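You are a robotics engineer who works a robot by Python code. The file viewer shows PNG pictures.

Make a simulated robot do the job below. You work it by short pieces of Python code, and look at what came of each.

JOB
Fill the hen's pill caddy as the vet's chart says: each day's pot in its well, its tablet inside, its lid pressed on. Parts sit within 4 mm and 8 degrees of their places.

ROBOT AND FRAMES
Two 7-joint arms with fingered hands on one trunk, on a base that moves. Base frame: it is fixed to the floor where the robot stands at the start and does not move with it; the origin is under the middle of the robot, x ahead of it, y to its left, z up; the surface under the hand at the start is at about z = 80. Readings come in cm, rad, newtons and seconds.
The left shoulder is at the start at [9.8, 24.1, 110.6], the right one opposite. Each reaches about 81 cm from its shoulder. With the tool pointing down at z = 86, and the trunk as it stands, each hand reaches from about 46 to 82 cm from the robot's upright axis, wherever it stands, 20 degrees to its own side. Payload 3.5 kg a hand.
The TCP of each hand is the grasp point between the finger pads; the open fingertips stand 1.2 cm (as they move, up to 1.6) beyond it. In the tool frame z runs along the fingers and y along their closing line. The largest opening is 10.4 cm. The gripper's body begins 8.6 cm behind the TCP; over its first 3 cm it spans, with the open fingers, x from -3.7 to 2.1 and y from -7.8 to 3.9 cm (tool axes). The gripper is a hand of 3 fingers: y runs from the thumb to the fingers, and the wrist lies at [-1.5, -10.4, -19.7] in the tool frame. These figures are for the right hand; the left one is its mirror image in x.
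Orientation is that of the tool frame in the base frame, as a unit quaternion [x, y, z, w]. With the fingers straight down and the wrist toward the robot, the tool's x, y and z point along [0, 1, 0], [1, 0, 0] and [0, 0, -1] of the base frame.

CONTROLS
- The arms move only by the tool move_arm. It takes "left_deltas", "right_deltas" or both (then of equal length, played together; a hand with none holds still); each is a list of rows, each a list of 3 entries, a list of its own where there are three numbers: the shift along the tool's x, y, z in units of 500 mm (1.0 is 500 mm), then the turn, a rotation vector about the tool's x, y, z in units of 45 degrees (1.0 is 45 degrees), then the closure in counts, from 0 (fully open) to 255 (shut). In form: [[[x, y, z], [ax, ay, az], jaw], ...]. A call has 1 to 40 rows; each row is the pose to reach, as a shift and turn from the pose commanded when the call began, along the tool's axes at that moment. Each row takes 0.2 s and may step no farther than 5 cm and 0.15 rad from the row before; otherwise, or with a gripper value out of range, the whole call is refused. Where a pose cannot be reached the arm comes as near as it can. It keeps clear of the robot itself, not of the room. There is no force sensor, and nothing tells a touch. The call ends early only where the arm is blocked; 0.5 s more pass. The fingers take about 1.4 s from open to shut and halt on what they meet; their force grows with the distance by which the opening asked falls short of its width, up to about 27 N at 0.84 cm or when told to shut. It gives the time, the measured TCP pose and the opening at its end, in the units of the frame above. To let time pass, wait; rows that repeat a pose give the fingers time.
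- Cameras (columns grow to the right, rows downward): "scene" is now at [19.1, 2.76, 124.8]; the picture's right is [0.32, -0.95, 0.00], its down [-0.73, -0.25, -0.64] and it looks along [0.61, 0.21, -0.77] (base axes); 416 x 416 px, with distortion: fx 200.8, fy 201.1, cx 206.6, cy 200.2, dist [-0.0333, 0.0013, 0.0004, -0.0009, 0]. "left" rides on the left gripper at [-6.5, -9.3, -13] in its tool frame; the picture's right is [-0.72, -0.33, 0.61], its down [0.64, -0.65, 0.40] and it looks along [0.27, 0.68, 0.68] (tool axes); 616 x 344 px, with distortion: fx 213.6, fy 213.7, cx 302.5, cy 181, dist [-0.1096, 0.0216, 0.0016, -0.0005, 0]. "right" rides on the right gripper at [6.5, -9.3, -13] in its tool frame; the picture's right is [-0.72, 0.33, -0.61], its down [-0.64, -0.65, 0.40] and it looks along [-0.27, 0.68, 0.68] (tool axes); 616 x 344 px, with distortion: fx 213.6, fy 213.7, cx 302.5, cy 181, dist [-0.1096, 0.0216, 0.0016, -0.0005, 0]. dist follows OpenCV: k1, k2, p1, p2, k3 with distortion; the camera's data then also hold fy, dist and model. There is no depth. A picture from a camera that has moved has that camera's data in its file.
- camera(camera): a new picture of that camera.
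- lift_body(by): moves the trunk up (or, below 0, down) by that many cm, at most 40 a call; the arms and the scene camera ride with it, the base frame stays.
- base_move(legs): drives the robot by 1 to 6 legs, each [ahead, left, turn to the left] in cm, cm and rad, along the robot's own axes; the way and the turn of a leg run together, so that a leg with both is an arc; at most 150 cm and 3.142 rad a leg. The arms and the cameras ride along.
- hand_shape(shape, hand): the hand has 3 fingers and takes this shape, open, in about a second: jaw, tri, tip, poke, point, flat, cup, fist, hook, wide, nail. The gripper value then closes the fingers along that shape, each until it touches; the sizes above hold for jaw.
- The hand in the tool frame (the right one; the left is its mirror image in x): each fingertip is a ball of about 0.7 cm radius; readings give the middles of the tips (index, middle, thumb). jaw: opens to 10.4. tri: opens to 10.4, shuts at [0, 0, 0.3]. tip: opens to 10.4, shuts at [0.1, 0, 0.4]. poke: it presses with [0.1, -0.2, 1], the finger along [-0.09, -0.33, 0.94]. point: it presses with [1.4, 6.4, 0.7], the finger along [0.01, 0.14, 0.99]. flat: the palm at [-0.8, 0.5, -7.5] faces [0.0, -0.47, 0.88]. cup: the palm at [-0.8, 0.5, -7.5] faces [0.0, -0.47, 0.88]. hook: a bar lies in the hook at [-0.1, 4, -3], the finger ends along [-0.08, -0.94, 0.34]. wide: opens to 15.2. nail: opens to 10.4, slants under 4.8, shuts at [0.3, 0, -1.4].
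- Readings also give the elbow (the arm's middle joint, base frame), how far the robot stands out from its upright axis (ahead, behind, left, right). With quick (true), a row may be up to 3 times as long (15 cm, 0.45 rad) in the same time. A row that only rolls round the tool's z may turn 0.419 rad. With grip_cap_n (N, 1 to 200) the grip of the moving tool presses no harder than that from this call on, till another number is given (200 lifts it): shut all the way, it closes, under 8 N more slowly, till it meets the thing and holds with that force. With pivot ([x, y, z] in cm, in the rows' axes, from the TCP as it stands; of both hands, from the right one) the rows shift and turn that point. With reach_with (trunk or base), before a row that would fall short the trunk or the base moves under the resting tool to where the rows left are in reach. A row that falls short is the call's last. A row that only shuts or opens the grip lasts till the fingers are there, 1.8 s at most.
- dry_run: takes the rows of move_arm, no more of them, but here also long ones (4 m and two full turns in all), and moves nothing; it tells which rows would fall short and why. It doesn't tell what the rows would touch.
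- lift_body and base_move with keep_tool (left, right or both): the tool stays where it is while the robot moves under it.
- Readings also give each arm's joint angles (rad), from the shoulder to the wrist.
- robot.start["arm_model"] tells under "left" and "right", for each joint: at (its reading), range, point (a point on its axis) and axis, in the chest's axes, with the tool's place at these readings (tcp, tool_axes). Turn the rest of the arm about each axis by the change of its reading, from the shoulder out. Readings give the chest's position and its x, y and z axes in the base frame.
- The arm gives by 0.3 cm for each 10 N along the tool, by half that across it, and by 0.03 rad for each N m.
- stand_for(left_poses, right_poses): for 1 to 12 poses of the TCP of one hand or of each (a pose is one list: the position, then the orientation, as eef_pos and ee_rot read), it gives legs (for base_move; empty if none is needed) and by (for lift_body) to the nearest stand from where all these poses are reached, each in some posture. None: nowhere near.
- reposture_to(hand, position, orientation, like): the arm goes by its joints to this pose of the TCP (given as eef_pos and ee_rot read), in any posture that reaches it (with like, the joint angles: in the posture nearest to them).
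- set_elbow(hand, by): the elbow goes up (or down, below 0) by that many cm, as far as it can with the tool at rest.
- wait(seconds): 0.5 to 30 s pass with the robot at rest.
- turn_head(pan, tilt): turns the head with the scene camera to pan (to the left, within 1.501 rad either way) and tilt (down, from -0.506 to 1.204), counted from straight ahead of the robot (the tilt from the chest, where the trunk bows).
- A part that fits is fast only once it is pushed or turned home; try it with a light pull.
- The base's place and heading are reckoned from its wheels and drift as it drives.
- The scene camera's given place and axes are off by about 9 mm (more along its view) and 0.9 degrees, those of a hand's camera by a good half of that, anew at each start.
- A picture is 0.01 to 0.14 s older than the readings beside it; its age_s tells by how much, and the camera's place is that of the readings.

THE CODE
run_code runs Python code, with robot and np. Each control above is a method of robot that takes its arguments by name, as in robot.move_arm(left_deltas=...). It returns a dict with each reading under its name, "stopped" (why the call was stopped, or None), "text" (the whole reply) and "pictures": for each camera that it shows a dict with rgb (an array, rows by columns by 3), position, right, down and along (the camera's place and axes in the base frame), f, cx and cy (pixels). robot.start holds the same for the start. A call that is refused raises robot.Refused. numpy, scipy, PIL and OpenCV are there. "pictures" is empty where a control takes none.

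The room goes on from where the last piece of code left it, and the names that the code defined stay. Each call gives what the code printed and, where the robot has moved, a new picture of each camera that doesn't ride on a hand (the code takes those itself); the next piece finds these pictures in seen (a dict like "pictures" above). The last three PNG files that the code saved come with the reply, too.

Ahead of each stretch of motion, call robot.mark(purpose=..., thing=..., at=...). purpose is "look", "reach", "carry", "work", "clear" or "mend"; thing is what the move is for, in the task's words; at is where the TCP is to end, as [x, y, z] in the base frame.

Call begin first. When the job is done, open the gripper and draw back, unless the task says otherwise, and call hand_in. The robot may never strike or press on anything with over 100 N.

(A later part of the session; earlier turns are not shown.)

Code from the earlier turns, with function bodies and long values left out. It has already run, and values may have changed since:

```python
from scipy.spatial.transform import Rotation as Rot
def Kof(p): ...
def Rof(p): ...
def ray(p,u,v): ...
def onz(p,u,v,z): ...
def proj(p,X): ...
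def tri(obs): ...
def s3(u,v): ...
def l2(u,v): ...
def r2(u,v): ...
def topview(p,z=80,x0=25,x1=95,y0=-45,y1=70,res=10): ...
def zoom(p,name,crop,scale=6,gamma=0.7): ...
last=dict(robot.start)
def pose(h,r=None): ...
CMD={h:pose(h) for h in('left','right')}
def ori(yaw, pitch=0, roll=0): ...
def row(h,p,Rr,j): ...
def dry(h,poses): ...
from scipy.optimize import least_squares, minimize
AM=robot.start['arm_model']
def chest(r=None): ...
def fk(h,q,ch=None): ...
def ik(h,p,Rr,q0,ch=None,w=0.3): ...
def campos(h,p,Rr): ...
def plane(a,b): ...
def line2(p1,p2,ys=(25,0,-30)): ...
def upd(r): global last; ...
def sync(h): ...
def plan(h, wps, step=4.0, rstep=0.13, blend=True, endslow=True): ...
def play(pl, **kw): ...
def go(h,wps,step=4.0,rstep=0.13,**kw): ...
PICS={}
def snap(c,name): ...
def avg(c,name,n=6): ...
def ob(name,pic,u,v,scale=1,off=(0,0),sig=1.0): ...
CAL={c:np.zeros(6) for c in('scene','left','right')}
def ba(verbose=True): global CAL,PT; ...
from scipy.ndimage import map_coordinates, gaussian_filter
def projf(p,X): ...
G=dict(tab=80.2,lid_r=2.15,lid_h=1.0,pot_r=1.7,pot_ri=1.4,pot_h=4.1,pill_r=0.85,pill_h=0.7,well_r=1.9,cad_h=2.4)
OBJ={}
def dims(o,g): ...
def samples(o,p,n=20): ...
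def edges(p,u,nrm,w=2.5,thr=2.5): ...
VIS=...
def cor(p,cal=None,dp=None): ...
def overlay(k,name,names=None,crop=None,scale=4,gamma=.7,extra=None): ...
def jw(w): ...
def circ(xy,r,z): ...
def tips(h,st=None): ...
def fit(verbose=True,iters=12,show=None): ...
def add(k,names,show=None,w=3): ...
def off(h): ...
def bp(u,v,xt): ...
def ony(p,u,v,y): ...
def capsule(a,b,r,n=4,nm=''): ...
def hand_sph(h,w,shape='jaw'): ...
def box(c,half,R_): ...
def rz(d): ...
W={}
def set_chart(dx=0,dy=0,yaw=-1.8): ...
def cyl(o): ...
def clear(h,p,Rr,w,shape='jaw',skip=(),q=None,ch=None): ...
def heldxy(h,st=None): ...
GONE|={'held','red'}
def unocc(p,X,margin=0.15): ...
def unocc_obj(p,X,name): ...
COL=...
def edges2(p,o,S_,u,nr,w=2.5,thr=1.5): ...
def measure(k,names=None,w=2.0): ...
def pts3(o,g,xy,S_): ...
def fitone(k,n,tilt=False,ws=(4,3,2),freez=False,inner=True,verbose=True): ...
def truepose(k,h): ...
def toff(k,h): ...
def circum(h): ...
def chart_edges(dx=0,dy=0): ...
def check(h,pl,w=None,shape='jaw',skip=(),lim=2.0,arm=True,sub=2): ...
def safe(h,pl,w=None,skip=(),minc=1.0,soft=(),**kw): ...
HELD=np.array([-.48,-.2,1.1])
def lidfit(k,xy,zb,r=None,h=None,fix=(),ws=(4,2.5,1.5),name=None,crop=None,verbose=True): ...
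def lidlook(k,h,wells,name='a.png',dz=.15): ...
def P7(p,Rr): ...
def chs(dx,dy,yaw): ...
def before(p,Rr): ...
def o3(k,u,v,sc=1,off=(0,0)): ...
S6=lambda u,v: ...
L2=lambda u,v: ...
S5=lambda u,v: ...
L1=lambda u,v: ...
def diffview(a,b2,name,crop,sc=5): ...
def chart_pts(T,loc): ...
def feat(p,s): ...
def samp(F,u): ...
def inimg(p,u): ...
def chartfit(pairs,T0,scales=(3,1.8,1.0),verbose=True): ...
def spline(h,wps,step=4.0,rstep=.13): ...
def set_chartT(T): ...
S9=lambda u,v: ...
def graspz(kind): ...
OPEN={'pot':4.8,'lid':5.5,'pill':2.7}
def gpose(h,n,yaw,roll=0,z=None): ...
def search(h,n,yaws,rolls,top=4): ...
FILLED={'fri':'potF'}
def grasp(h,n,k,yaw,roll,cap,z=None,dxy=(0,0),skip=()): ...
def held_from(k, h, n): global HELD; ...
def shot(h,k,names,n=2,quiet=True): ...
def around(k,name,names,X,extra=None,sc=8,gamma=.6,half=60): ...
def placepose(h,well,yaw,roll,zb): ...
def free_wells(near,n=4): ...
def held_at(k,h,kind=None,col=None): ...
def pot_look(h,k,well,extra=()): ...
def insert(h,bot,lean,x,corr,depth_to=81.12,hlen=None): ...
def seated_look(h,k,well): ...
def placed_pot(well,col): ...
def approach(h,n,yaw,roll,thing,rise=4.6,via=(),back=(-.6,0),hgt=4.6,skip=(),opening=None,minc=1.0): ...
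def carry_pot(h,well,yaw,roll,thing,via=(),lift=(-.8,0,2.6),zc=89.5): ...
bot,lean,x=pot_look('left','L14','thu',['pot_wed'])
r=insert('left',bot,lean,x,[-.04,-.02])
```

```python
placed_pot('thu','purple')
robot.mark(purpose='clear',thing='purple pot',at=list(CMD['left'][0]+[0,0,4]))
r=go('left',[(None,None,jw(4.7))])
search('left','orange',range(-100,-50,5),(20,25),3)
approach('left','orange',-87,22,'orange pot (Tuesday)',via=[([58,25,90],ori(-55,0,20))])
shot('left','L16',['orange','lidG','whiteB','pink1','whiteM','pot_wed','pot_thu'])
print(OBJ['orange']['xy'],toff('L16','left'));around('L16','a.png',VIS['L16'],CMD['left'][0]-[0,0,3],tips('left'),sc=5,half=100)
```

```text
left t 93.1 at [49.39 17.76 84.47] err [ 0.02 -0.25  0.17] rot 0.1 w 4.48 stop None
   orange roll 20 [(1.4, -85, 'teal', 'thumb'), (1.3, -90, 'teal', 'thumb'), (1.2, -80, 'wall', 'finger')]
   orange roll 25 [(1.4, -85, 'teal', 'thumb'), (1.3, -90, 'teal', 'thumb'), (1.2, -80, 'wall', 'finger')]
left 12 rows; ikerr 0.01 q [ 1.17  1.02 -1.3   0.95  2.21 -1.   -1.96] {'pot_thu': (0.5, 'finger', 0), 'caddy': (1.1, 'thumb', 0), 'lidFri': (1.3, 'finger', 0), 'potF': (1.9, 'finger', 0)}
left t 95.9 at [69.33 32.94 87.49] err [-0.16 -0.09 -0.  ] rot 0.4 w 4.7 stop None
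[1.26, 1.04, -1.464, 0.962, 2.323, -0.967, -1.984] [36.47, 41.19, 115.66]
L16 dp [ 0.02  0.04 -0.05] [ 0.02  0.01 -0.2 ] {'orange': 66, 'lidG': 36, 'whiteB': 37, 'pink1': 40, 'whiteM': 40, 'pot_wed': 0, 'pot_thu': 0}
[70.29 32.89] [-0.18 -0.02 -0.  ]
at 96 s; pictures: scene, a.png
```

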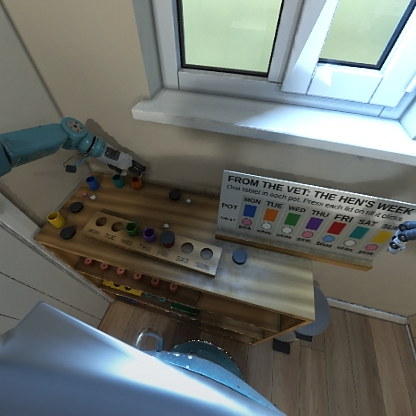

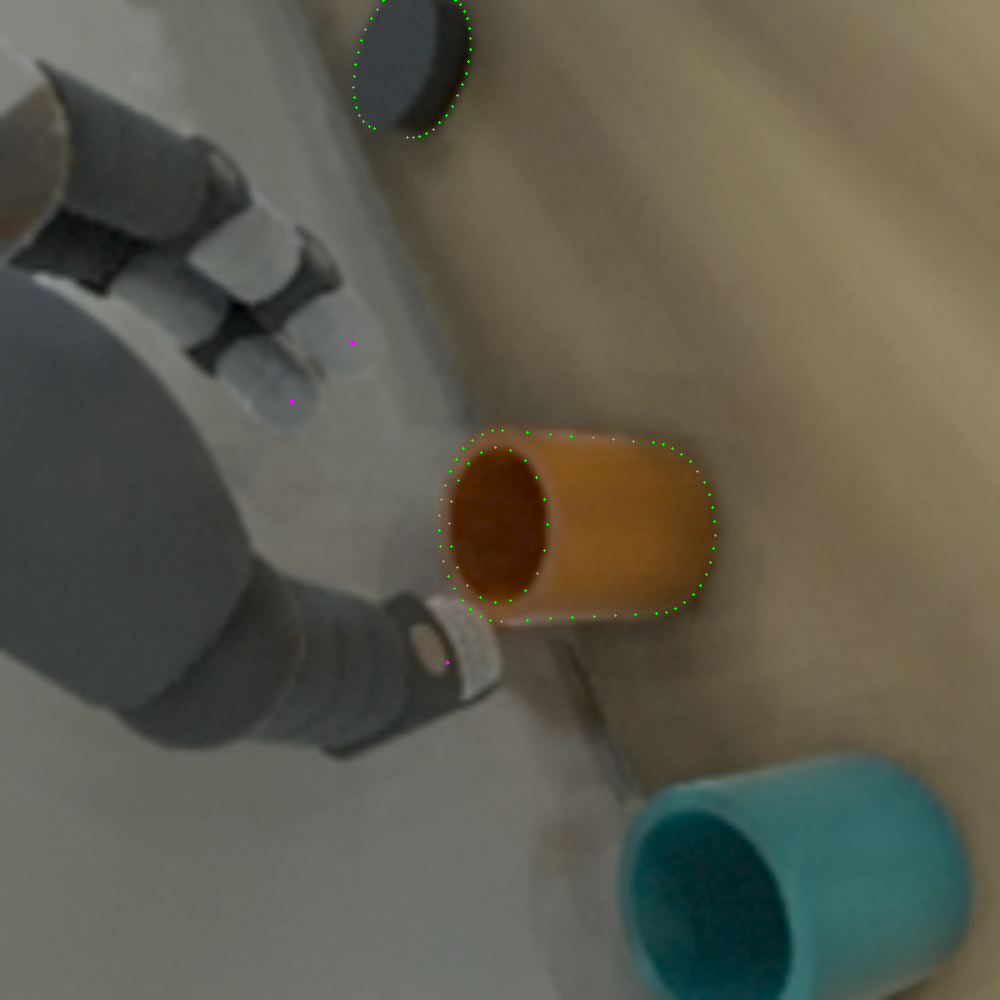

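```python
OBJ['teal']['xy']-=[.3,.3];VIS['L16'].append('teal')
for w in(5,3,1.5): measure('L16',['teal'],w=w);fit(False,5)
print(OBJ['teal']['xy'],OBJ['orange']['xy'])
grasp('left','orange','L16',-87,22,8,dxy=(0,.15))
shot('left','L17',['lidG','whiteB','pink1','whiteM','teal']);held_from('L17','left','orange')
around('L17','b.png',['held'],CMD['left'][0],tips('left'))
carry_pot('left','tue',-25,22,'orange pot to the Tuesday well',via=[([62,30,88.5],ori(-60,0,22))])
bot,lean,x=pot_look('left','L18','tue',['pot_wed','pot_thu'])
```

```text
[69.61 40.27] [70.27 32.89]
left 5 rows; ikerr 0.0 q [ 1.17  0.91 -1.43  0.74  2.38 -0.98 -2.13] {'orange': (0.5, 'finger', 2), 'teal': (1.3, 'thumb', 4), 'wall': (1.6, 'finger', 1)}
left t 97.3 at [70.03 32.87 83.1 ] err [-0.07 -0.15  0.16] rot 0.4 w 4.7 stop None
left t 98.8 at [70.01 32.91 83.11] err [-0.09 -0.11  0.17] rot 0.3 w 3.02 stop None
[[-0.6, 2.21, 0.37], [1.09, 2.17, 0.41], [-0.1, -2.35, 0.25]]
L17 dp [ 0.05 -0.04  0.  ] [ 0.19  0.05 -0.04] {'lidG': 37, 'whiteB': 33, 'pink1': 25, 'whiteM': 40, 'teal': 60}
held xy [70.34 32.67] lean [-0. -0.] dz 0.0 n 64 med 0.23
moved by [ 0.06 -0.2 ] HELD [-0.75  0.2   3.02]
load clearance {}
left 14 rows; ikerr 0.01 q [ 1.03  1.53 -1.64  2.3   0.14 -0.88  0.99] {'wall': (1.8, 'finger', 0), 'table': (1.9, 'finger', 0)}
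left t 102.0 at [50.17 29.68 86.4 ] err [-0.13 -0.21  0.02] rot 0.2 w 3.04 stop None
[1.117, 1.515, -1.747, 2.304, 0.129, -0.89, 1.007] [24.27, 48.12, 120.02]
L18 dp [-0.09 -0.08 -0.04] [ 0.1  -0.08  0.04] {'tue': 22, 'mon': 36, 'sat': 0, 'sun': 0, 'pot_wed': 52, 'pot_thu': 51}
held xy [50.16 29.78] lean [-0.12 -0.29] dz 3.46 n 64 med 0.13
by tool [50.6  29.9  83.45] bottom [50.22 29.92] well [50.55 30.1 ] corr [0.33 0.18]
at 102 s; pictures: scene, b.png, a.png
```

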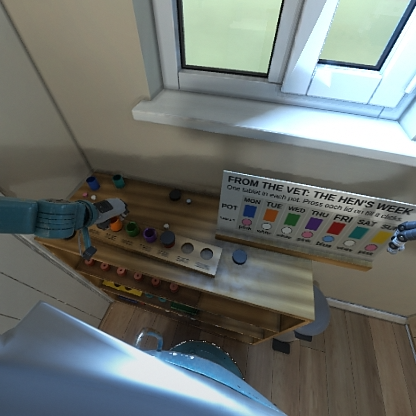

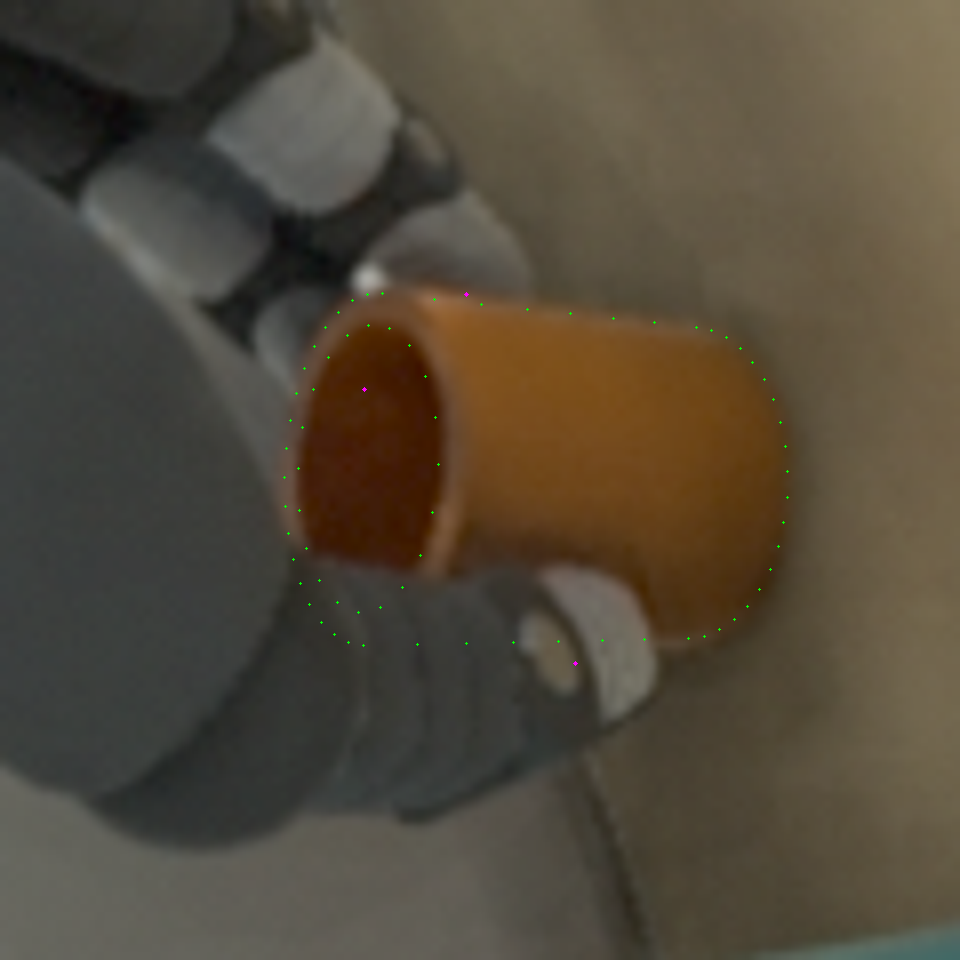

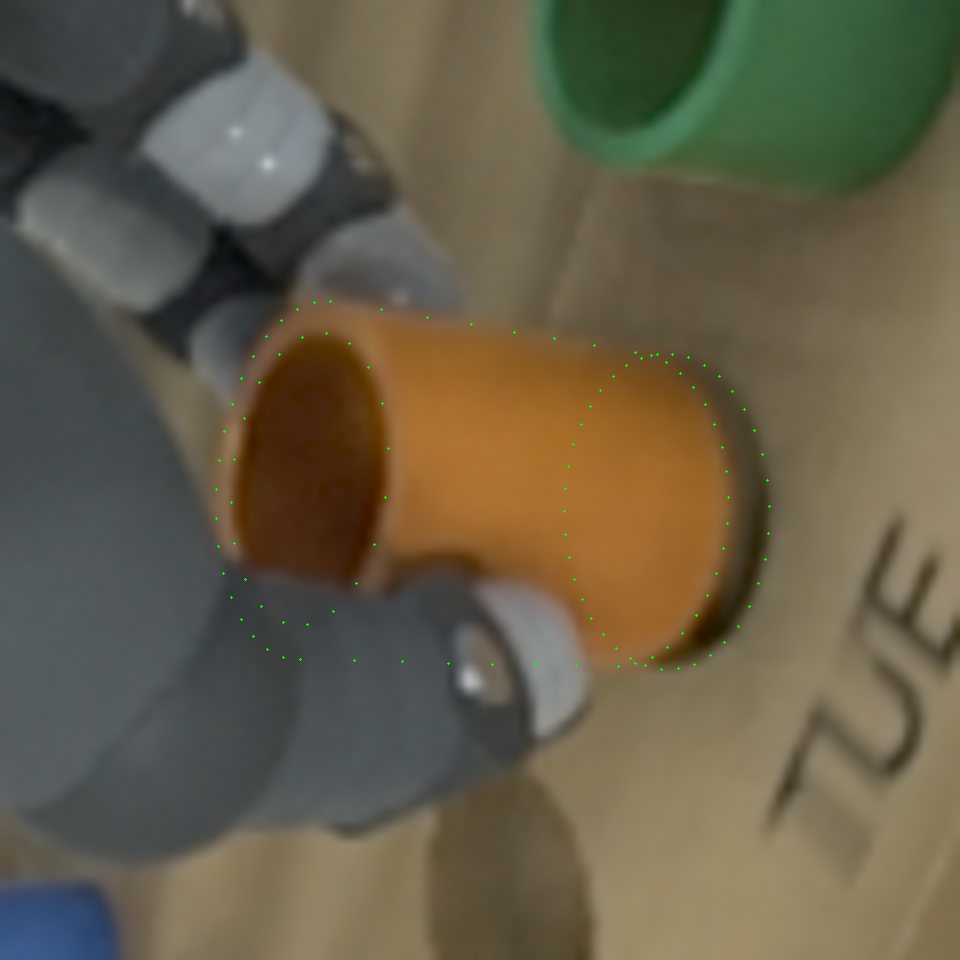

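```python
def fit_in_hand(k,h,Rg_up,ws=(4,3,2),tipz=.35,stiff=6,lean_prior=.5):
    # Rg_up: world up in the tool frame at the time of the grasp
    p=cor(PICS[k]);o=OBJ['held'];P_,Q_=truepose(k,h);x0=P_+Q_.apply(HELD)
    s0=(tipz-HELD[2])/Rg_up[2];A=P_+Q_.apply(HELD+s0*Rg_up);hl=dims(o,G)[2]-dims(o,G)[1]
    o['xy']=x0[:2].copy();o['dz']=x0[2]-G['tab'];o['lean']=np.zeros(2)
    for w in ws:
        S_,u,nr=samples(o,p,30);X=pts3(o,G,o['xy'],S_);e,ok=edges2(p,o,S_,u,nr,w);ok&=unocc(p,X,0.0)&unocc_obj(p,X,'held');S_,e,nr=S_[ok],e[ok],nr[ok]
        def f(x):
            X=pts3({**o,'lean':x[2:4]},G,x[:2],S_);X[:,2]+=x[4];d=((projf(p,X)-e)*nr).sum(1)
            fr=(A[2]-(G['tab']+o['dz']+x[4]))/hl-.5
            return np.r_[np.sign(d)*np.sqrt(np.log1p((d/.6)**2))*.4,x[2:4]*lean_prior,(x[:2]+fr*x[2:4]-A[:2])*stiff]
        s=least_squares(f,np.r_[o['xy'],o['lean'],0]);o['xy']=s.x[:2];o['lean']=s.x[2:4];o['dz']+=s.x[4]
    bot=o['xy']-o['lean']/2;print('bottom',bot,'z',round(G['tab']+o['dz'],2),'lean',o['lean'],'by tool',x0,'res',s.fun[-2:]/stiff,'n',ok.sum())
    return bot,o['lean'].copy(),np.r_[x0[:2],G['tab']+o['dz']]
UP=truepose('L17','left')[1].inv().apply([0,0,1])
bot,lean,x=fit_in_hand('L18','left',UP);print(OBJ['tue']['xy']-bot)
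around('L18','a.png',['held','tue'],x+[0,0,1.5])
```

```text
bottom [50.41 30.01] z 83.23 lean [ 0.02 -0.28] by tool [50.6  29.9  83.45] res [-0.16 -0.08] n 64
[0.14 0.1 ]
at 102 s; pictures: a.png
```

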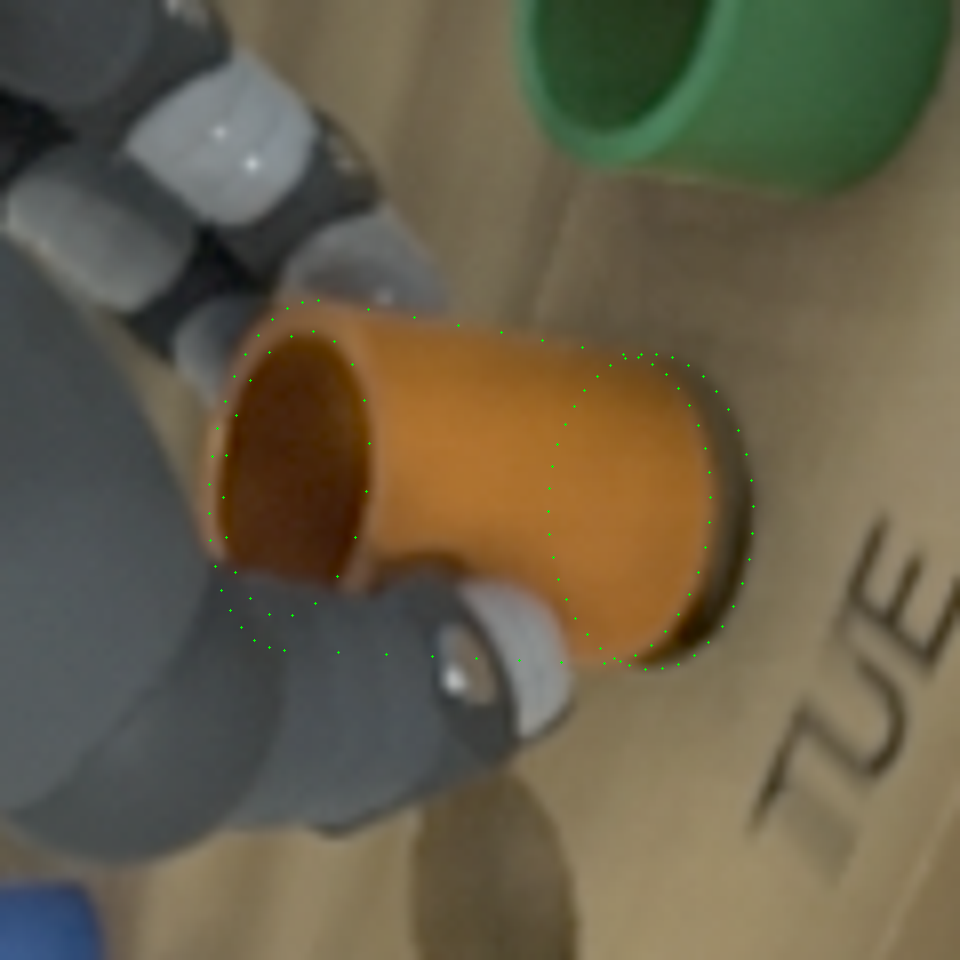

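```python
r=insert('left',bot,lean,x,[.12,.1]);print(r['left_fingertips'])
def seated_look(h,k,well,extra=()):
    p=snap(h,k);p['name']=k;held_at(k,h)
    shot(h,k,[w for w in free_wells(well,3) if w!=well]+list(extra));x=held_at(k,h);print('by tool',x,'well',OBJ[well]['xy'])
    around(k,'a.png',[well],x+[0,0,2.5],circ(OBJ[well]['xy'],1.44,G['tab']+1.22+G['pot_h']))
seated_look('left','L19','tue',['pot_wed','pot_thu'])
```

```text
left t 103.2 at [50.35 30.06 84.7 ] err [-0.06 -0.1   0.41] rot 0.2 w 3.09 stop None
[[-0.64, 2.09, 0.29], [1.01, 2.1, 0.41], [0.17, -2.21, 0.32]]
L19 dp [-0.04 -0.06 -0.13] [-0.    0.02 -0.04] {'mon': 30, 'sat': 0, 'pot_wed': 50, 'pot_thu': 52}
by tool [50.66 30.12 81.72] well [50.54 30.12]
at 103 s; pictures: scene, a.png
```

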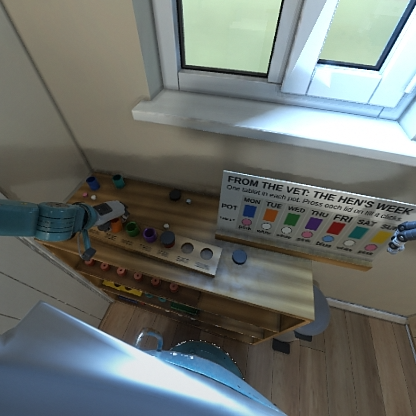

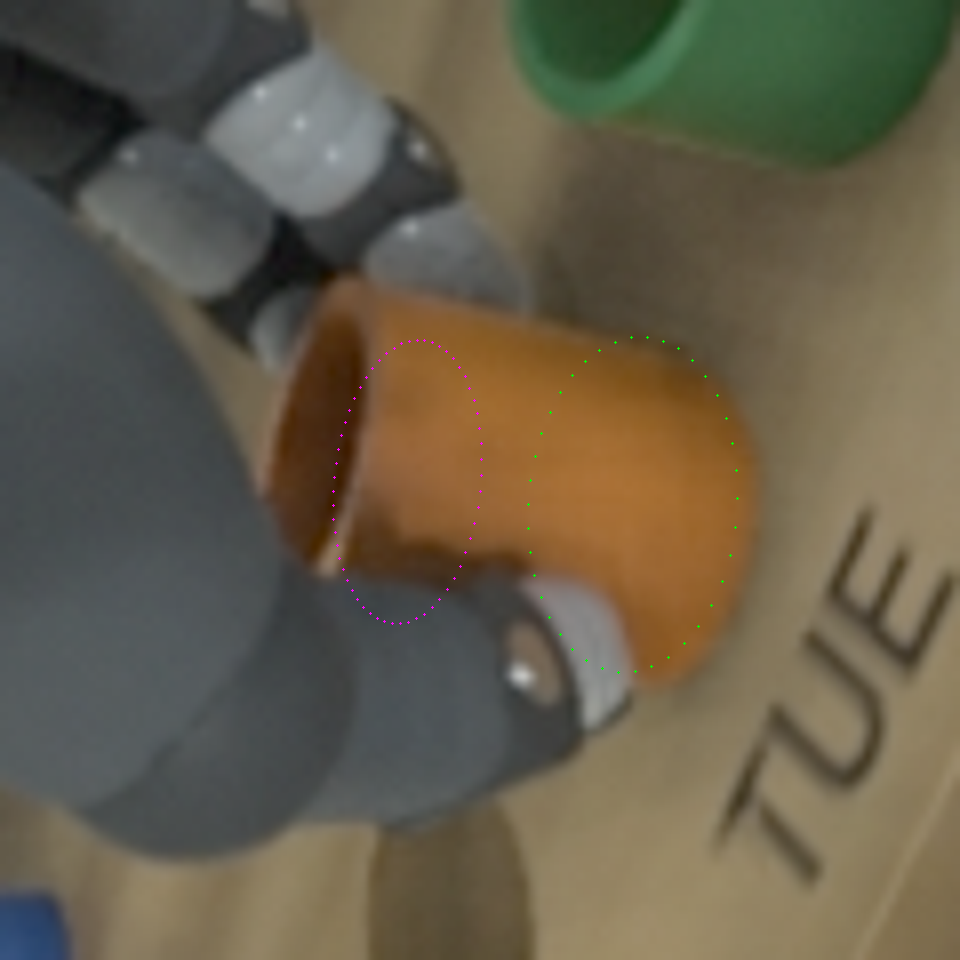

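```python
robot.mark(purpose='mend',thing='orange pot, caught on the edge of its well',at=list(CMD['left'][0]+[0,0,1.5]))
r=go('left',[(CMD['left'][0]+[0,0,1.6],None,None,.6)]);print(r['left_fingertips'])
p=snap('left','L20');p['name']='L20';held_at('L20','left')
shot('left','L20',['mon','pot_wed','pot_thu','tue'][:3],3)
def cylfit(k,x0,r=None,hl=None,col='orange',ws=(6,4,2.5,1.5),prior=None,name=None,extra=None):
    # free 5-dof fit of an open pot: x = bottom centre, tilt (rad toward x, y)
    p=cor(PICS[k]);x=np.array(x0,float);r=r or G['pot_r'];hl=hl or G['pot_h']
    def frame(x): return Rot.from_rotvec([-x[4],x[3],0])
    def P3(x,S_):
        rr=np.where(S_[:,2]>0,G['pot_ri'],r);return frame(x).apply(np.c_[rr*np.cos(S_[:,0]),rr*np.sin(S_[:,0]),S_[:,1]*hl])+x[:3]
    if 'sm' not in p: PICS[k]['sm']=p['sm']=[gaussian_filter(p['rgb'][...,c].astype(float),0.5) for c in range(3)]
    for w in ws:
        v=frame(x).inv().apply(p['position']-x[:3]);a=np.arctan2(v[1],v[0]);b=np.arccos(r/np.hypot(*v[:2]));n=30
        S_=np.array([(t,1,0) for t in np.linspace(a+b,a+2*np.pi-b,n)]+[(t,0,0) for t in np.linspace(a-b,a+b,n)]+[(t,1,1) for t in np.linspace(0,2*np.pi,n,endpoint=False)]+[(a+s*b,f,0) for s in(1,-1) for f in np.linspace(.1,.9,10)])
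        side=np.arange(len(S_))>=3*n;X=P3(x,S_);u=projf(p,X);S2=S_.copy();S2[~side,0]+=.01;S2[side,1]+=.01
        t=projf(p,P3(x,S2))-u;t/=np.linalg.norm(t,axis=1)[:,None];nr=np.c_[t[:,1],-t[:,0]]
        cen=projf(p,frame(x).apply(np.c_[0*S_[:,:2],S_[:,1]*hl])+x[:3]);nr*=np.sign(((u-cen)*nr).sum(1))[:,None]
        s=np.arange(-w-.5,w+.51,.125);q=u[:,None]+s[None,:,None]*nr[:,None]
        pr=np.stack([map_coordinates(c,[q[...,1],q[...,0]],order=3,mode='nearest',prefilter=False) for c in p['sm']],-1);d=pr[:,:-8]-pr[:,8:]
        g=np.where(S_[:,2:3]>0,-d.mean(-1),d@np.array(COL[col]));i=g.argmax(1);e=u+s[4:-4][i][:,None]*nr
        ok=(i>0)&(i<g.shape[1]-1)&(g.max(1)>2)&unocc(p,X,0)
        def f(y):
            d=((projf(p,P3(y,S_))-e)*nr).sum(1)[ok];return np.r_[np.sign(d)*np.sqrt(np.log1p((d/.7)**2))*.4,prior(y) if prior else []]
        x=least_squares(f,x).x
    d=((projf(p,P3(x,S_))-e)*nr).sum(1)[ok]
    print('bottom',x[:3],'tilt',np.degrees(x[3:]),'n',ok.sum(),'med',round(np.median(np.abs(d)),2))
    if name: around(k,name,extra or [],x[:3]+[0,0,1.5],P3(x,S_))
    return x
x0=held_at('L20','left');print(x0)
xx=cylfit('L20',[x0[0]-.6,x0[1],x0[2]+.2,.25,0],name='a.png',extra=['tue'])
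def tipdist(k,h,x):
    P_,Q_=truepose(k,h);T=P_+Q_.apply(PICS[k]['state'][h+'_fingertips']);ax=Rot.from_rotvec([-x[4],x[3],0]).apply([0,0,1]);d=T-x[:3];s=d@ax
    return np.linalg.norm(d-s[:,None]*ax,axis=1),s
print(tipdist('L20','left',xx))
for k in('L17','L18'):
    x0=held_at(k,'left');y=cylfit(k,[*x0,0,0]);print(k,tipdist(k,'left',y))
```

```text
left t 104.3 at [50.28 30.04 85.87] err [-0.13 -0.12 -0.02] rot 0.3 w 2.99 stop None
[[-0.52, 2.01, 0.27], [1.1, 1.96, 0.41], [-0.06, -2.3, 0.32]]
L20 dp [-0.06 -0.   -0.07] [-0.03 -0.04  0.05] {'mon': 33, 'pot_wed': 51, 'pot_thu': 50}
[50.63 30.19 82.88]
bottom [49.98 30.18 83.28] tilt [ 7.2  -2.66] n 68 med 0.13
(array([2.03, 2.2 , 2.28]), array([2.6 , 3.01, 2.02]))
bottom [70.33 32.77 80.05] tilt [-2.3   0.11] n 68 med 0.14
L17 (array([2.23, 2.24, 2.47]), array([2.42, 2.94, 2.72]))
bottom [50.2  29.94 83.46] tilt [-1.7  -3.99] n 69 med 0.12
L18 (array([2.36, 2.4 , 2.17]), array([2.47, 3.06, 2.76]))
at 104 s; pictures: scene, a.png
```

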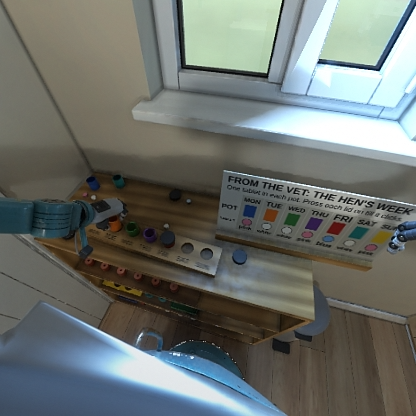

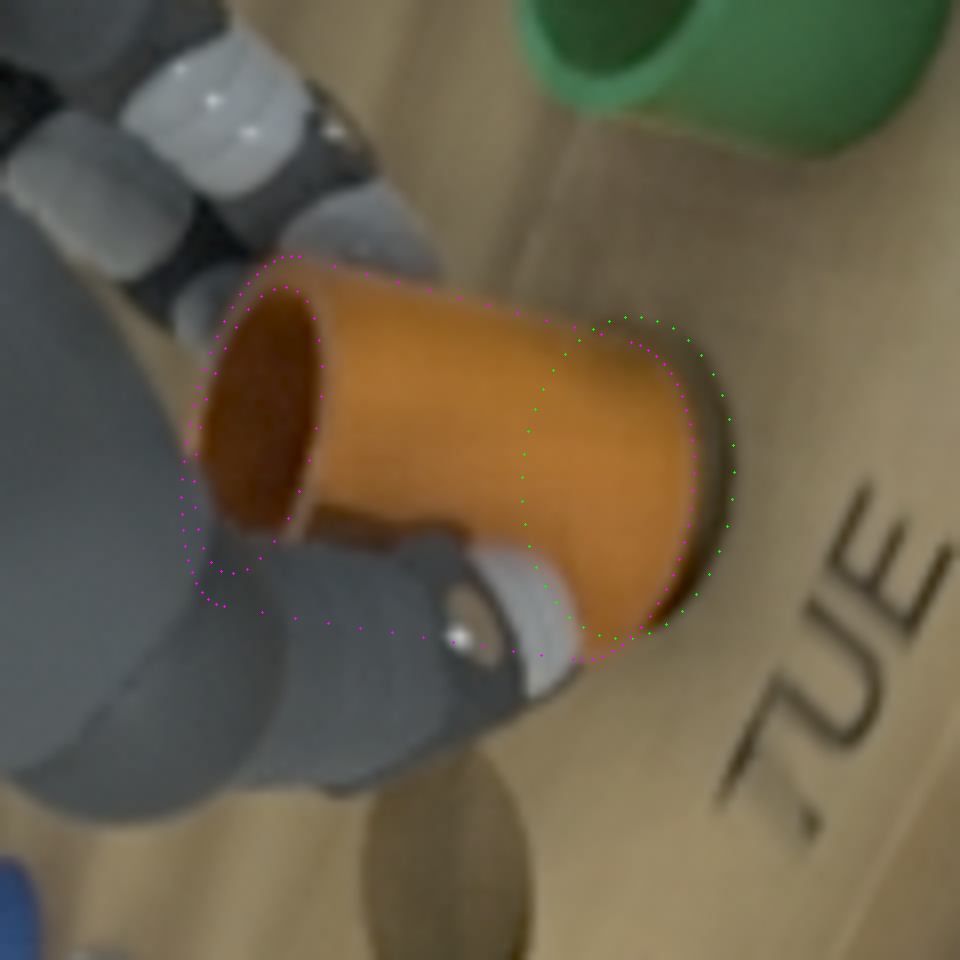

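```python
def realign(h,k,x,target,zb,gain=1.0):
    # rigidly move the hand so that the held thing (bottom centre x[:3], tilt x[3:]) stands upright at target, zb
    P_,Q_=truepose(k,h);dR=Rot.from_rotvec(np.array([x[4],-x[3],0])*gain)
    newP=np.r_[target,zb]+dR.apply(P_-x[:3]);return CMD[h][0]+(newP-P_),dR*CMD[h][1]
p1,R1_=realign('left','L20',xx,OBJ['tue']['xy'],82.85)
r=go('left',[(p1,R1_,None,.4)],rstep=.06)
p=snap('left','L21');p['name']='L21';held_at('L21','left')
shot('left','L21',['mon','pot_wed','pot_thu'],3)
xx=cylfit('L21',[*OBJ['tue']['xy'],82.85,0,0],name='a.png',extra=['tue'],ws=(4,2.5,1.5));print(OBJ['tue']['xy'])
```

```text
left t 105.2 at [50.43 30.07 85.65] err [-0.21 -0.16  0.17] rot 0.4 w 2.98 stop None
L21 dp [ 0.03 -0.06  0.06] [-0.01  0.09 -0.08] {'mon': 39, 'pot_wed': 52, 'pot_thu': 52}
bottom [50.47 30.22 82.94] tilt [ 0.11 -0.79] n 69 med 0.11
[50.54 30.12]
at 105 s; pictures: scene, a.png
```

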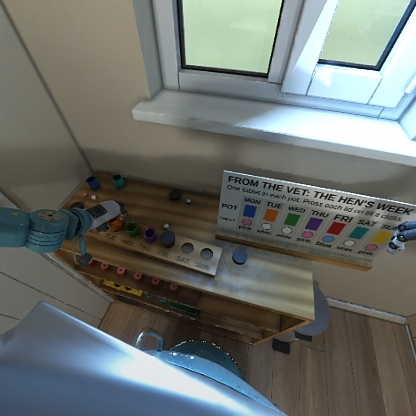

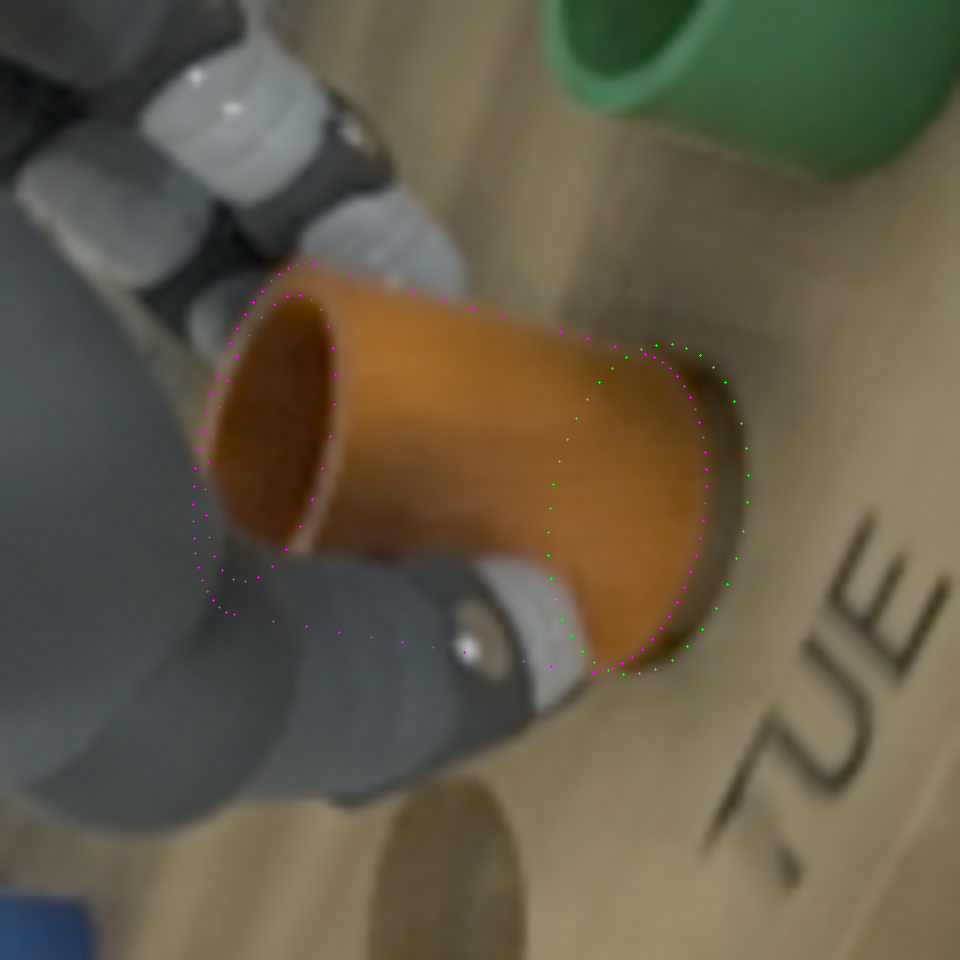

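```python
robot.mark(purpose='carry',thing='orange pot into the Tuesday well',at=list(CMD['left'][0]-[0,0,1.6]))
p0=CMD['left'][0]
r=go('left',[(p0+[.08,-.09,-.3],None,None,.4),(p0+[.08,-.09,-1.55],None,None,.45)])
p=snap('left','L22');p['name']='L22';held_at('L22','left')
shot('left','L22',['mon','pot_wed','pot_thu'],2)
around('L22','a.png',['tue'],np.r_[OBJ['tue']['xy'],83.5],circ(OBJ['tue']['xy'],1.44,G['tab']+1.22+G['pot_h']))
```

```text
left t 106.4 at [50.52 29.97 84.09] err [-0.2  -0.17  0.16] rot 0.4 w 2.98 stop None
L22 dp [-0.07 -0.13  0.01] [ 0.17 -0.   -0.02] {'mon': 33, 'pot_wed': 52, 'pot_thu': 52}
at 106 s; pictures: scene, a.png
```

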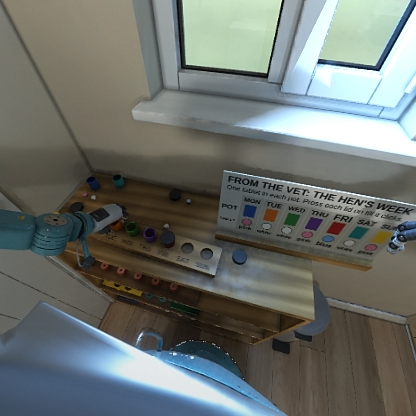

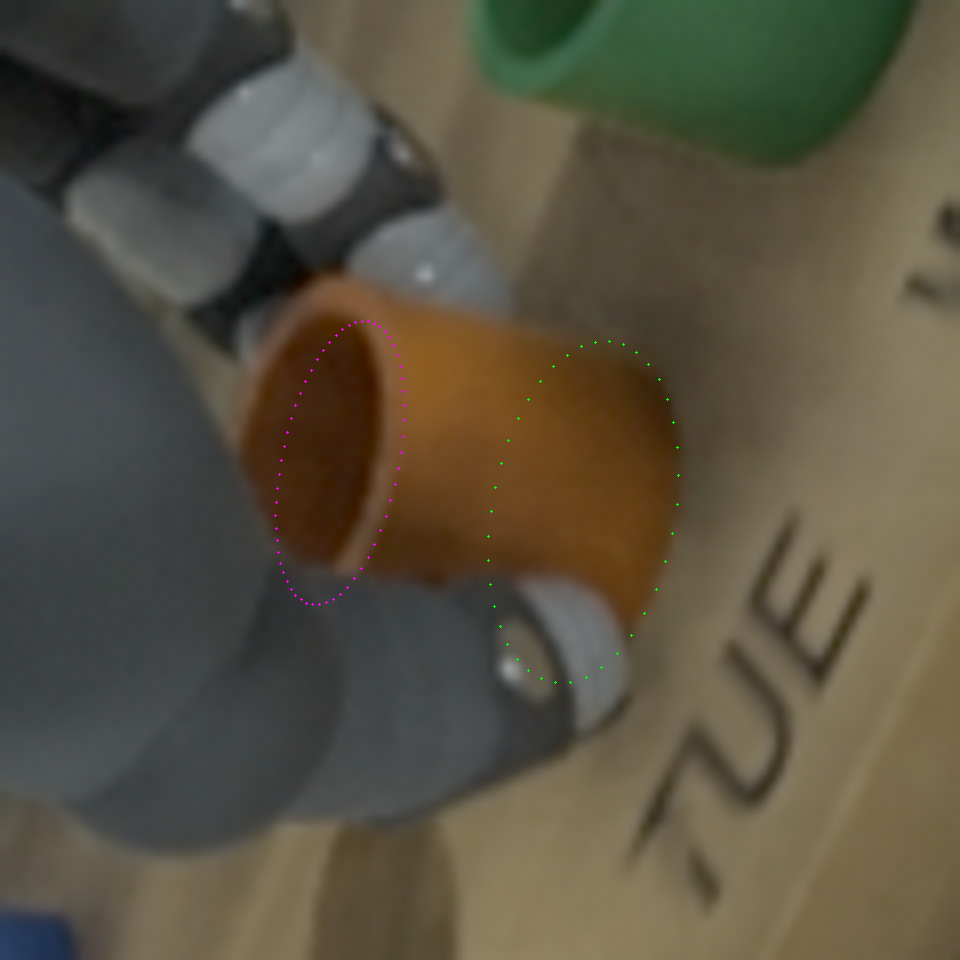

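```python
placed_pot('tue','orange')
robot.mark(purpose='clear',thing='orange pot',at=list(CMD['left'][0]+[0,0,4]))
r=go('left',[(None,None,jw(4.7))])
search('left','teal',range(-90,-40,5),(10,15,20),3)
g,Rg=gpose('left','teal',-65,15);q,e=ik('left',g,Rg,np.array(last['left_joint angles']));print(q,e,fk('left',q)[2][3],{k:v for k,v in clear('left',g,Rg,4.8,q=q).items() if v[0]<4})
```

```text
left t 107.9 at [50.67 30.01 84.18] err [-0.05 -0.13  0.25] rot 0.5 w 4.85 stop None
   teal roll 10 [(1.4, -70, 'wall', 'finger'), (1.1, -65, 'wall', 'finger'), (1.1, -75, 'lwall', 'wrist')]
   teal roll 15 [(1.8, -70, 'wall', 'finger'), (1.6, -75, 'lwall', 'wrist'), (1.4, -65, 'wall', 'finger')]
   teal roll 20 [(2.1, -75, 'wall', 'finger'), (1.8, -70, 'wall', 'finger'), (1.6, -65, 'wall', 'finger')]
[ 1.32  0.95 -1.85  0.65 -0.4   0.86  1.19] 0.045538279515207 [ 38.16  39.41 115.05] {'table': (1.6, 'finger'), 'wall': (1.4, 'finger'), 'lwall': (2.9, 'wrist'), 'bluepot': (3.8, 'thumb'), 'teal': (0.5, 'thumb')}
at 108 s; pictures: scene
```

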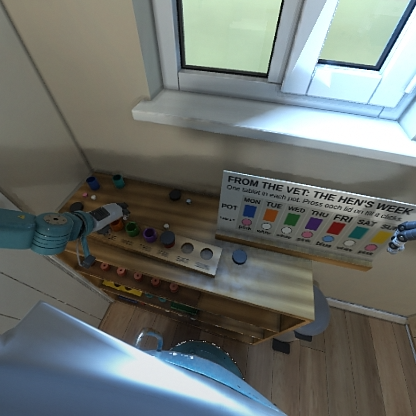

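```python
_clear=clear
def j_axes(h,q,ch=None):
    m=AM[h];c,C=ch or chest();Rm=np.eye(3);A=[]
    for i in range(7):
        ax=np.array(m['axis'][i]);ax/=np.linalg.norm(ax);A.append(C@Rm@ax);Rm=Rm@Rot.from_rotvec(ax*(q[i]-m['at'][i])).as_matrix()
    return A
def clear(h,p,Rr,w,shape='jaw',skip=(),q=None,ch=None):
    out=_clear(h,p,Rr,w,shape,skip,q,ch)
    if q is not None:
        pts=fk(h,q,ch)[2];A=j_axes(h,q,ch)
        P=np.array([pts[5]+s*A[5] for s in(-2,2)]+[pts[3]+s*A[3] for s in(-2.3,2.3)]);r=np.array([4.2,4.2,5.2,5.2]);nm=['j6','j6','elbow','elbow']
        for k,f in W.items():
            if k in skip: continue
            d=f(P)-r;i=d.argmin()
            if d[i]<out[k][0]: out[k]=(round(float(d[i]),1),nm[i])
    return out
approach('left','teal',-66,18,'teal pot (Saturday)',via=[([59,33,90],ori(-55,0,22))])
shot('left','L23',['teal','lidG','whiteB','whiteM','pot_tue'])
print(OBJ['teal']['xy'],toff('L23','left'));around('L23','a.png',VIS['L23'],CMD['left'][0]-[0,0,3],tips('left'),sc=5,half=100)
```

```text
left 11 rows; ikerr 0.02 q [ 1.13  1.13 -1.29  0.96  2.19 -0.87 -1.68] {'pot_tue': (0.3, 'thumb', 0), 'caddy': (0.4, 'thumb', 0), 'lwall': (1.9, 'j6', 10)}
left t 110.6 at [68.6  40.07 87.54] err [-0.12 -0.05  0.03] rot 0.2 w 4.77 stop None
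[1.222, 1.14, -1.443, 0.967, 2.285, -0.836, -1.707] [34.17, 42.76, 116.04]
L23 dp [ 0.03  0.02 -0.03] [-0.02  0.04 -0.18] {'teal': 62, 'lidG': 34, 'whiteB': 40, 'whiteM': 0, 'pot_tue': 0}
[69.61 40.29] [-0.16 -0.01 -0.01]
at 111 s; pictures: scene, a.png
```

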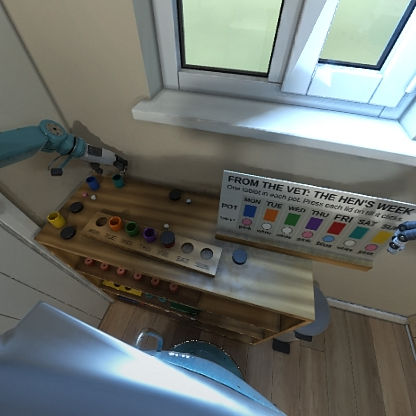

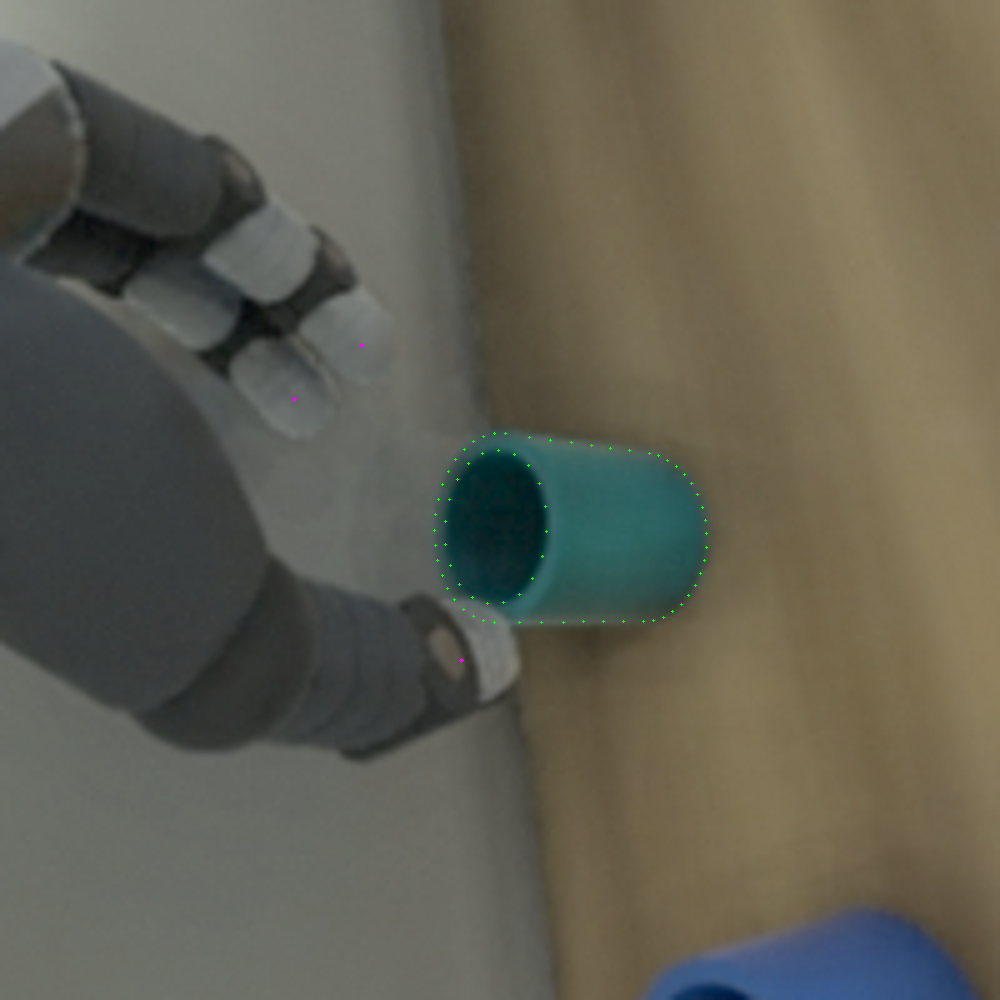

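```python
grasp('left','teal','L23',-66,18,8,dxy=(-.05,.15))
shot('left','L24',['lidG','whiteB']);held_from('L24','left','teal')
carry_pot('left','sat',-30,18,'teal pot to the Saturday well',via=[([62,30,88.5],ori(-55,0,18)),([57,13,89.5],ori(-35,0,18))],zc=89)
def pot_look(h,k,well,extra=()):
    p=snap(h,k);p['name']=k;held_at(k,h)
    shot(h,k,free_wells(well,3)+list(extra),3);x=held_at(k,h)
    xx=cylfit(k,[*x,0,0],col=OBJ['held']['col'],name='a.png',extra=[well],ws=(5,3,2,1.5))
    print('by tool',x,'well',OBJ[well]['xy'],'corr',OBJ[well]['xy']-xx[:2],'tips',tipdist(k,h,xx));return xx
xx=pot_look('left','L25','sat',['lidA','pot_thu'])
```

```text
left 5 rows; ikerr 0.0 q [ 1.13  1.   -1.4   0.72  2.37 -0.86 -1.87] {'teal': (0.6, 'finger', 2), 'wall': (1.5, 'finger', 1), 'lwall': (1.9, 'j6', 0)}
left t 112.0 at [69.35 40.24 82.83] err [-0.1  -0.04 -0.09] rot 0.3 w 4.77 stop None
left t 113.3 at [69.34 40.27 82.85] err [-0.11 -0.01 -0.07] rot 0.3 w 3.06 stop None
[[-0.66, 2.13, 0.34], [1.1, 2.1, 0.39], [0.06, -2.39, 0.23]]
L24 dp [0.01 0.01 0.01] [-0.03  0.06 -0.03] {'lidG': 37, 'whiteB': 39}
held xy [69.64 40.17] lean [-0. -0.] dz 0.0 n 65 med 0.13
moved by [ 0.03 -0.11] HELD [-0.67  0.24  2.82]
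load clearance {'potF': np.float64(2.1), 'lidFri': np.float64(1.6)}
left 15 rows; ikerr 0.01 q [ 0.94  0.77 -1.52  2.32  0.16 -1.55  1.03] {'wall': (1.9, 'finger', 0), 'lwall': (1.9, 'j6', 0)}
left t 116.8 at [48.31  6.18 86.22] err [-0.04 -0.06  0.04] rot 0.1 w 2.89 stop None
[1.08, 0.759, -1.672, 2.32, 0.194, -1.534, 1.133] [39.17, 35.0, 108.97]
L25 dp [ 0.   -0.03 -0.07] [-0.01 -0.03  0.17] {'sat': 21, 'sun': 40, 'mon': 0, 'lidA': 40, 'pot_thu': 33}
bottom [48.37  6.38 83.29] tilt [-1.4  -1.51] n 66 med 0.13
by tool [48.59  6.25 83.39] well [48.58  6.23] corr [ 0.21 -0.15] tips (array([2.24, 2.27, 2.24]), array([2.39, 2.84, 2.67]))
at 117 s; pictures: scene, a.png
```

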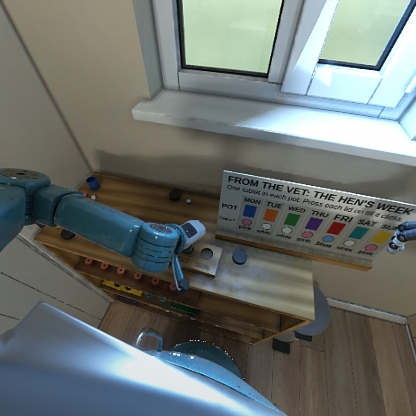

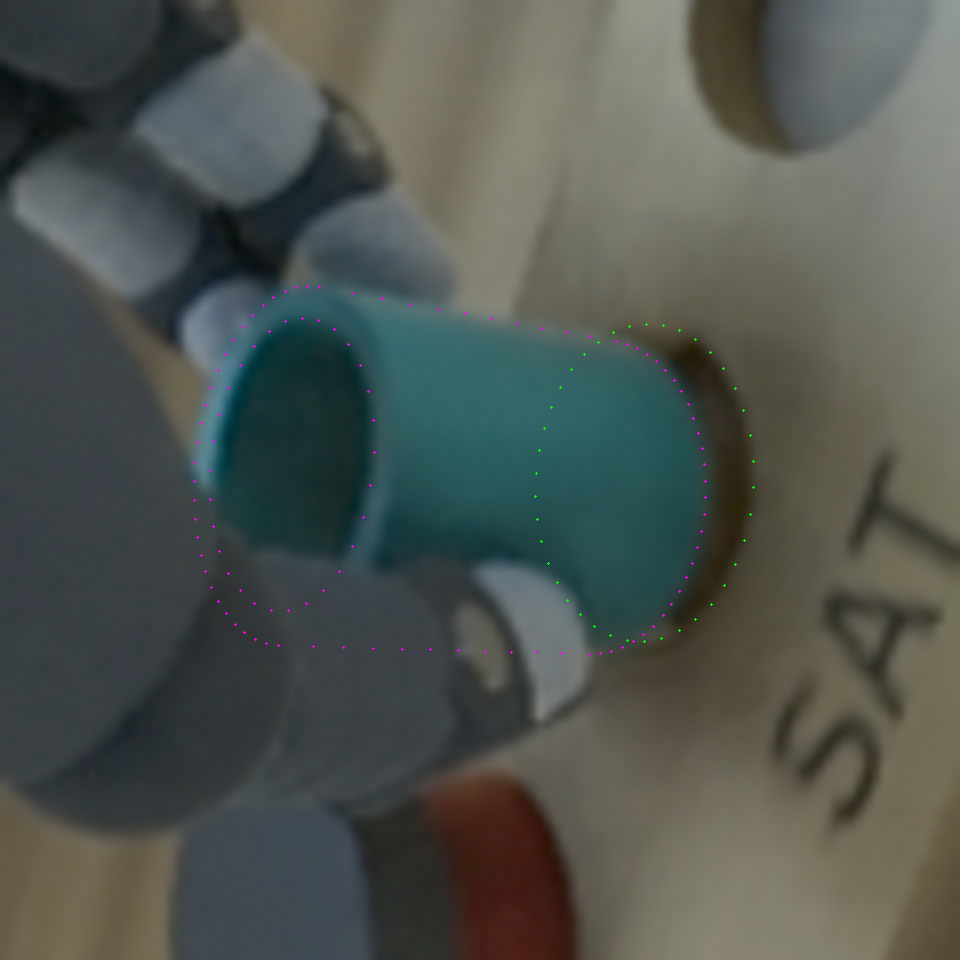

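```python
def insert2(h,k,xx,well,k2,refs,zb=81.2):
    p1,R1_=realign(h,k,xx,OBJ[well]['xy'],82.85,.9)
    r=go(h,[(p1,R1_,None,.4),(p1-[0,0,82.85-zb],None,None,.5)],rstep=.06)
    p=snap(h,k2);p['name']=k2;held_at(k2,h)
    shot(h,k2,refs,2)
    around(k2,'a.png',[well],np.r_[OBJ[well]['xy'],83.5],circ(OBJ[well]['xy'],1.44,G['tab']+1.22+G['pot_h']))
insert2('left','L25',xx,'sat','L26',['sun','lidA','pot_thu'])
```

```text
left t 118.2 at [48.63  5.87 84.19] err [ 0.   -0.29  0.09] rot 0.3 w 2.88 stop None
L26 dp [ 0.01  0.08 -0.13] [-0.07  0.03  0.19] {'sun': 40, 'lidA': 40, 'pot_thu': 26}
at 118 s; pictures: scene, a.png
```

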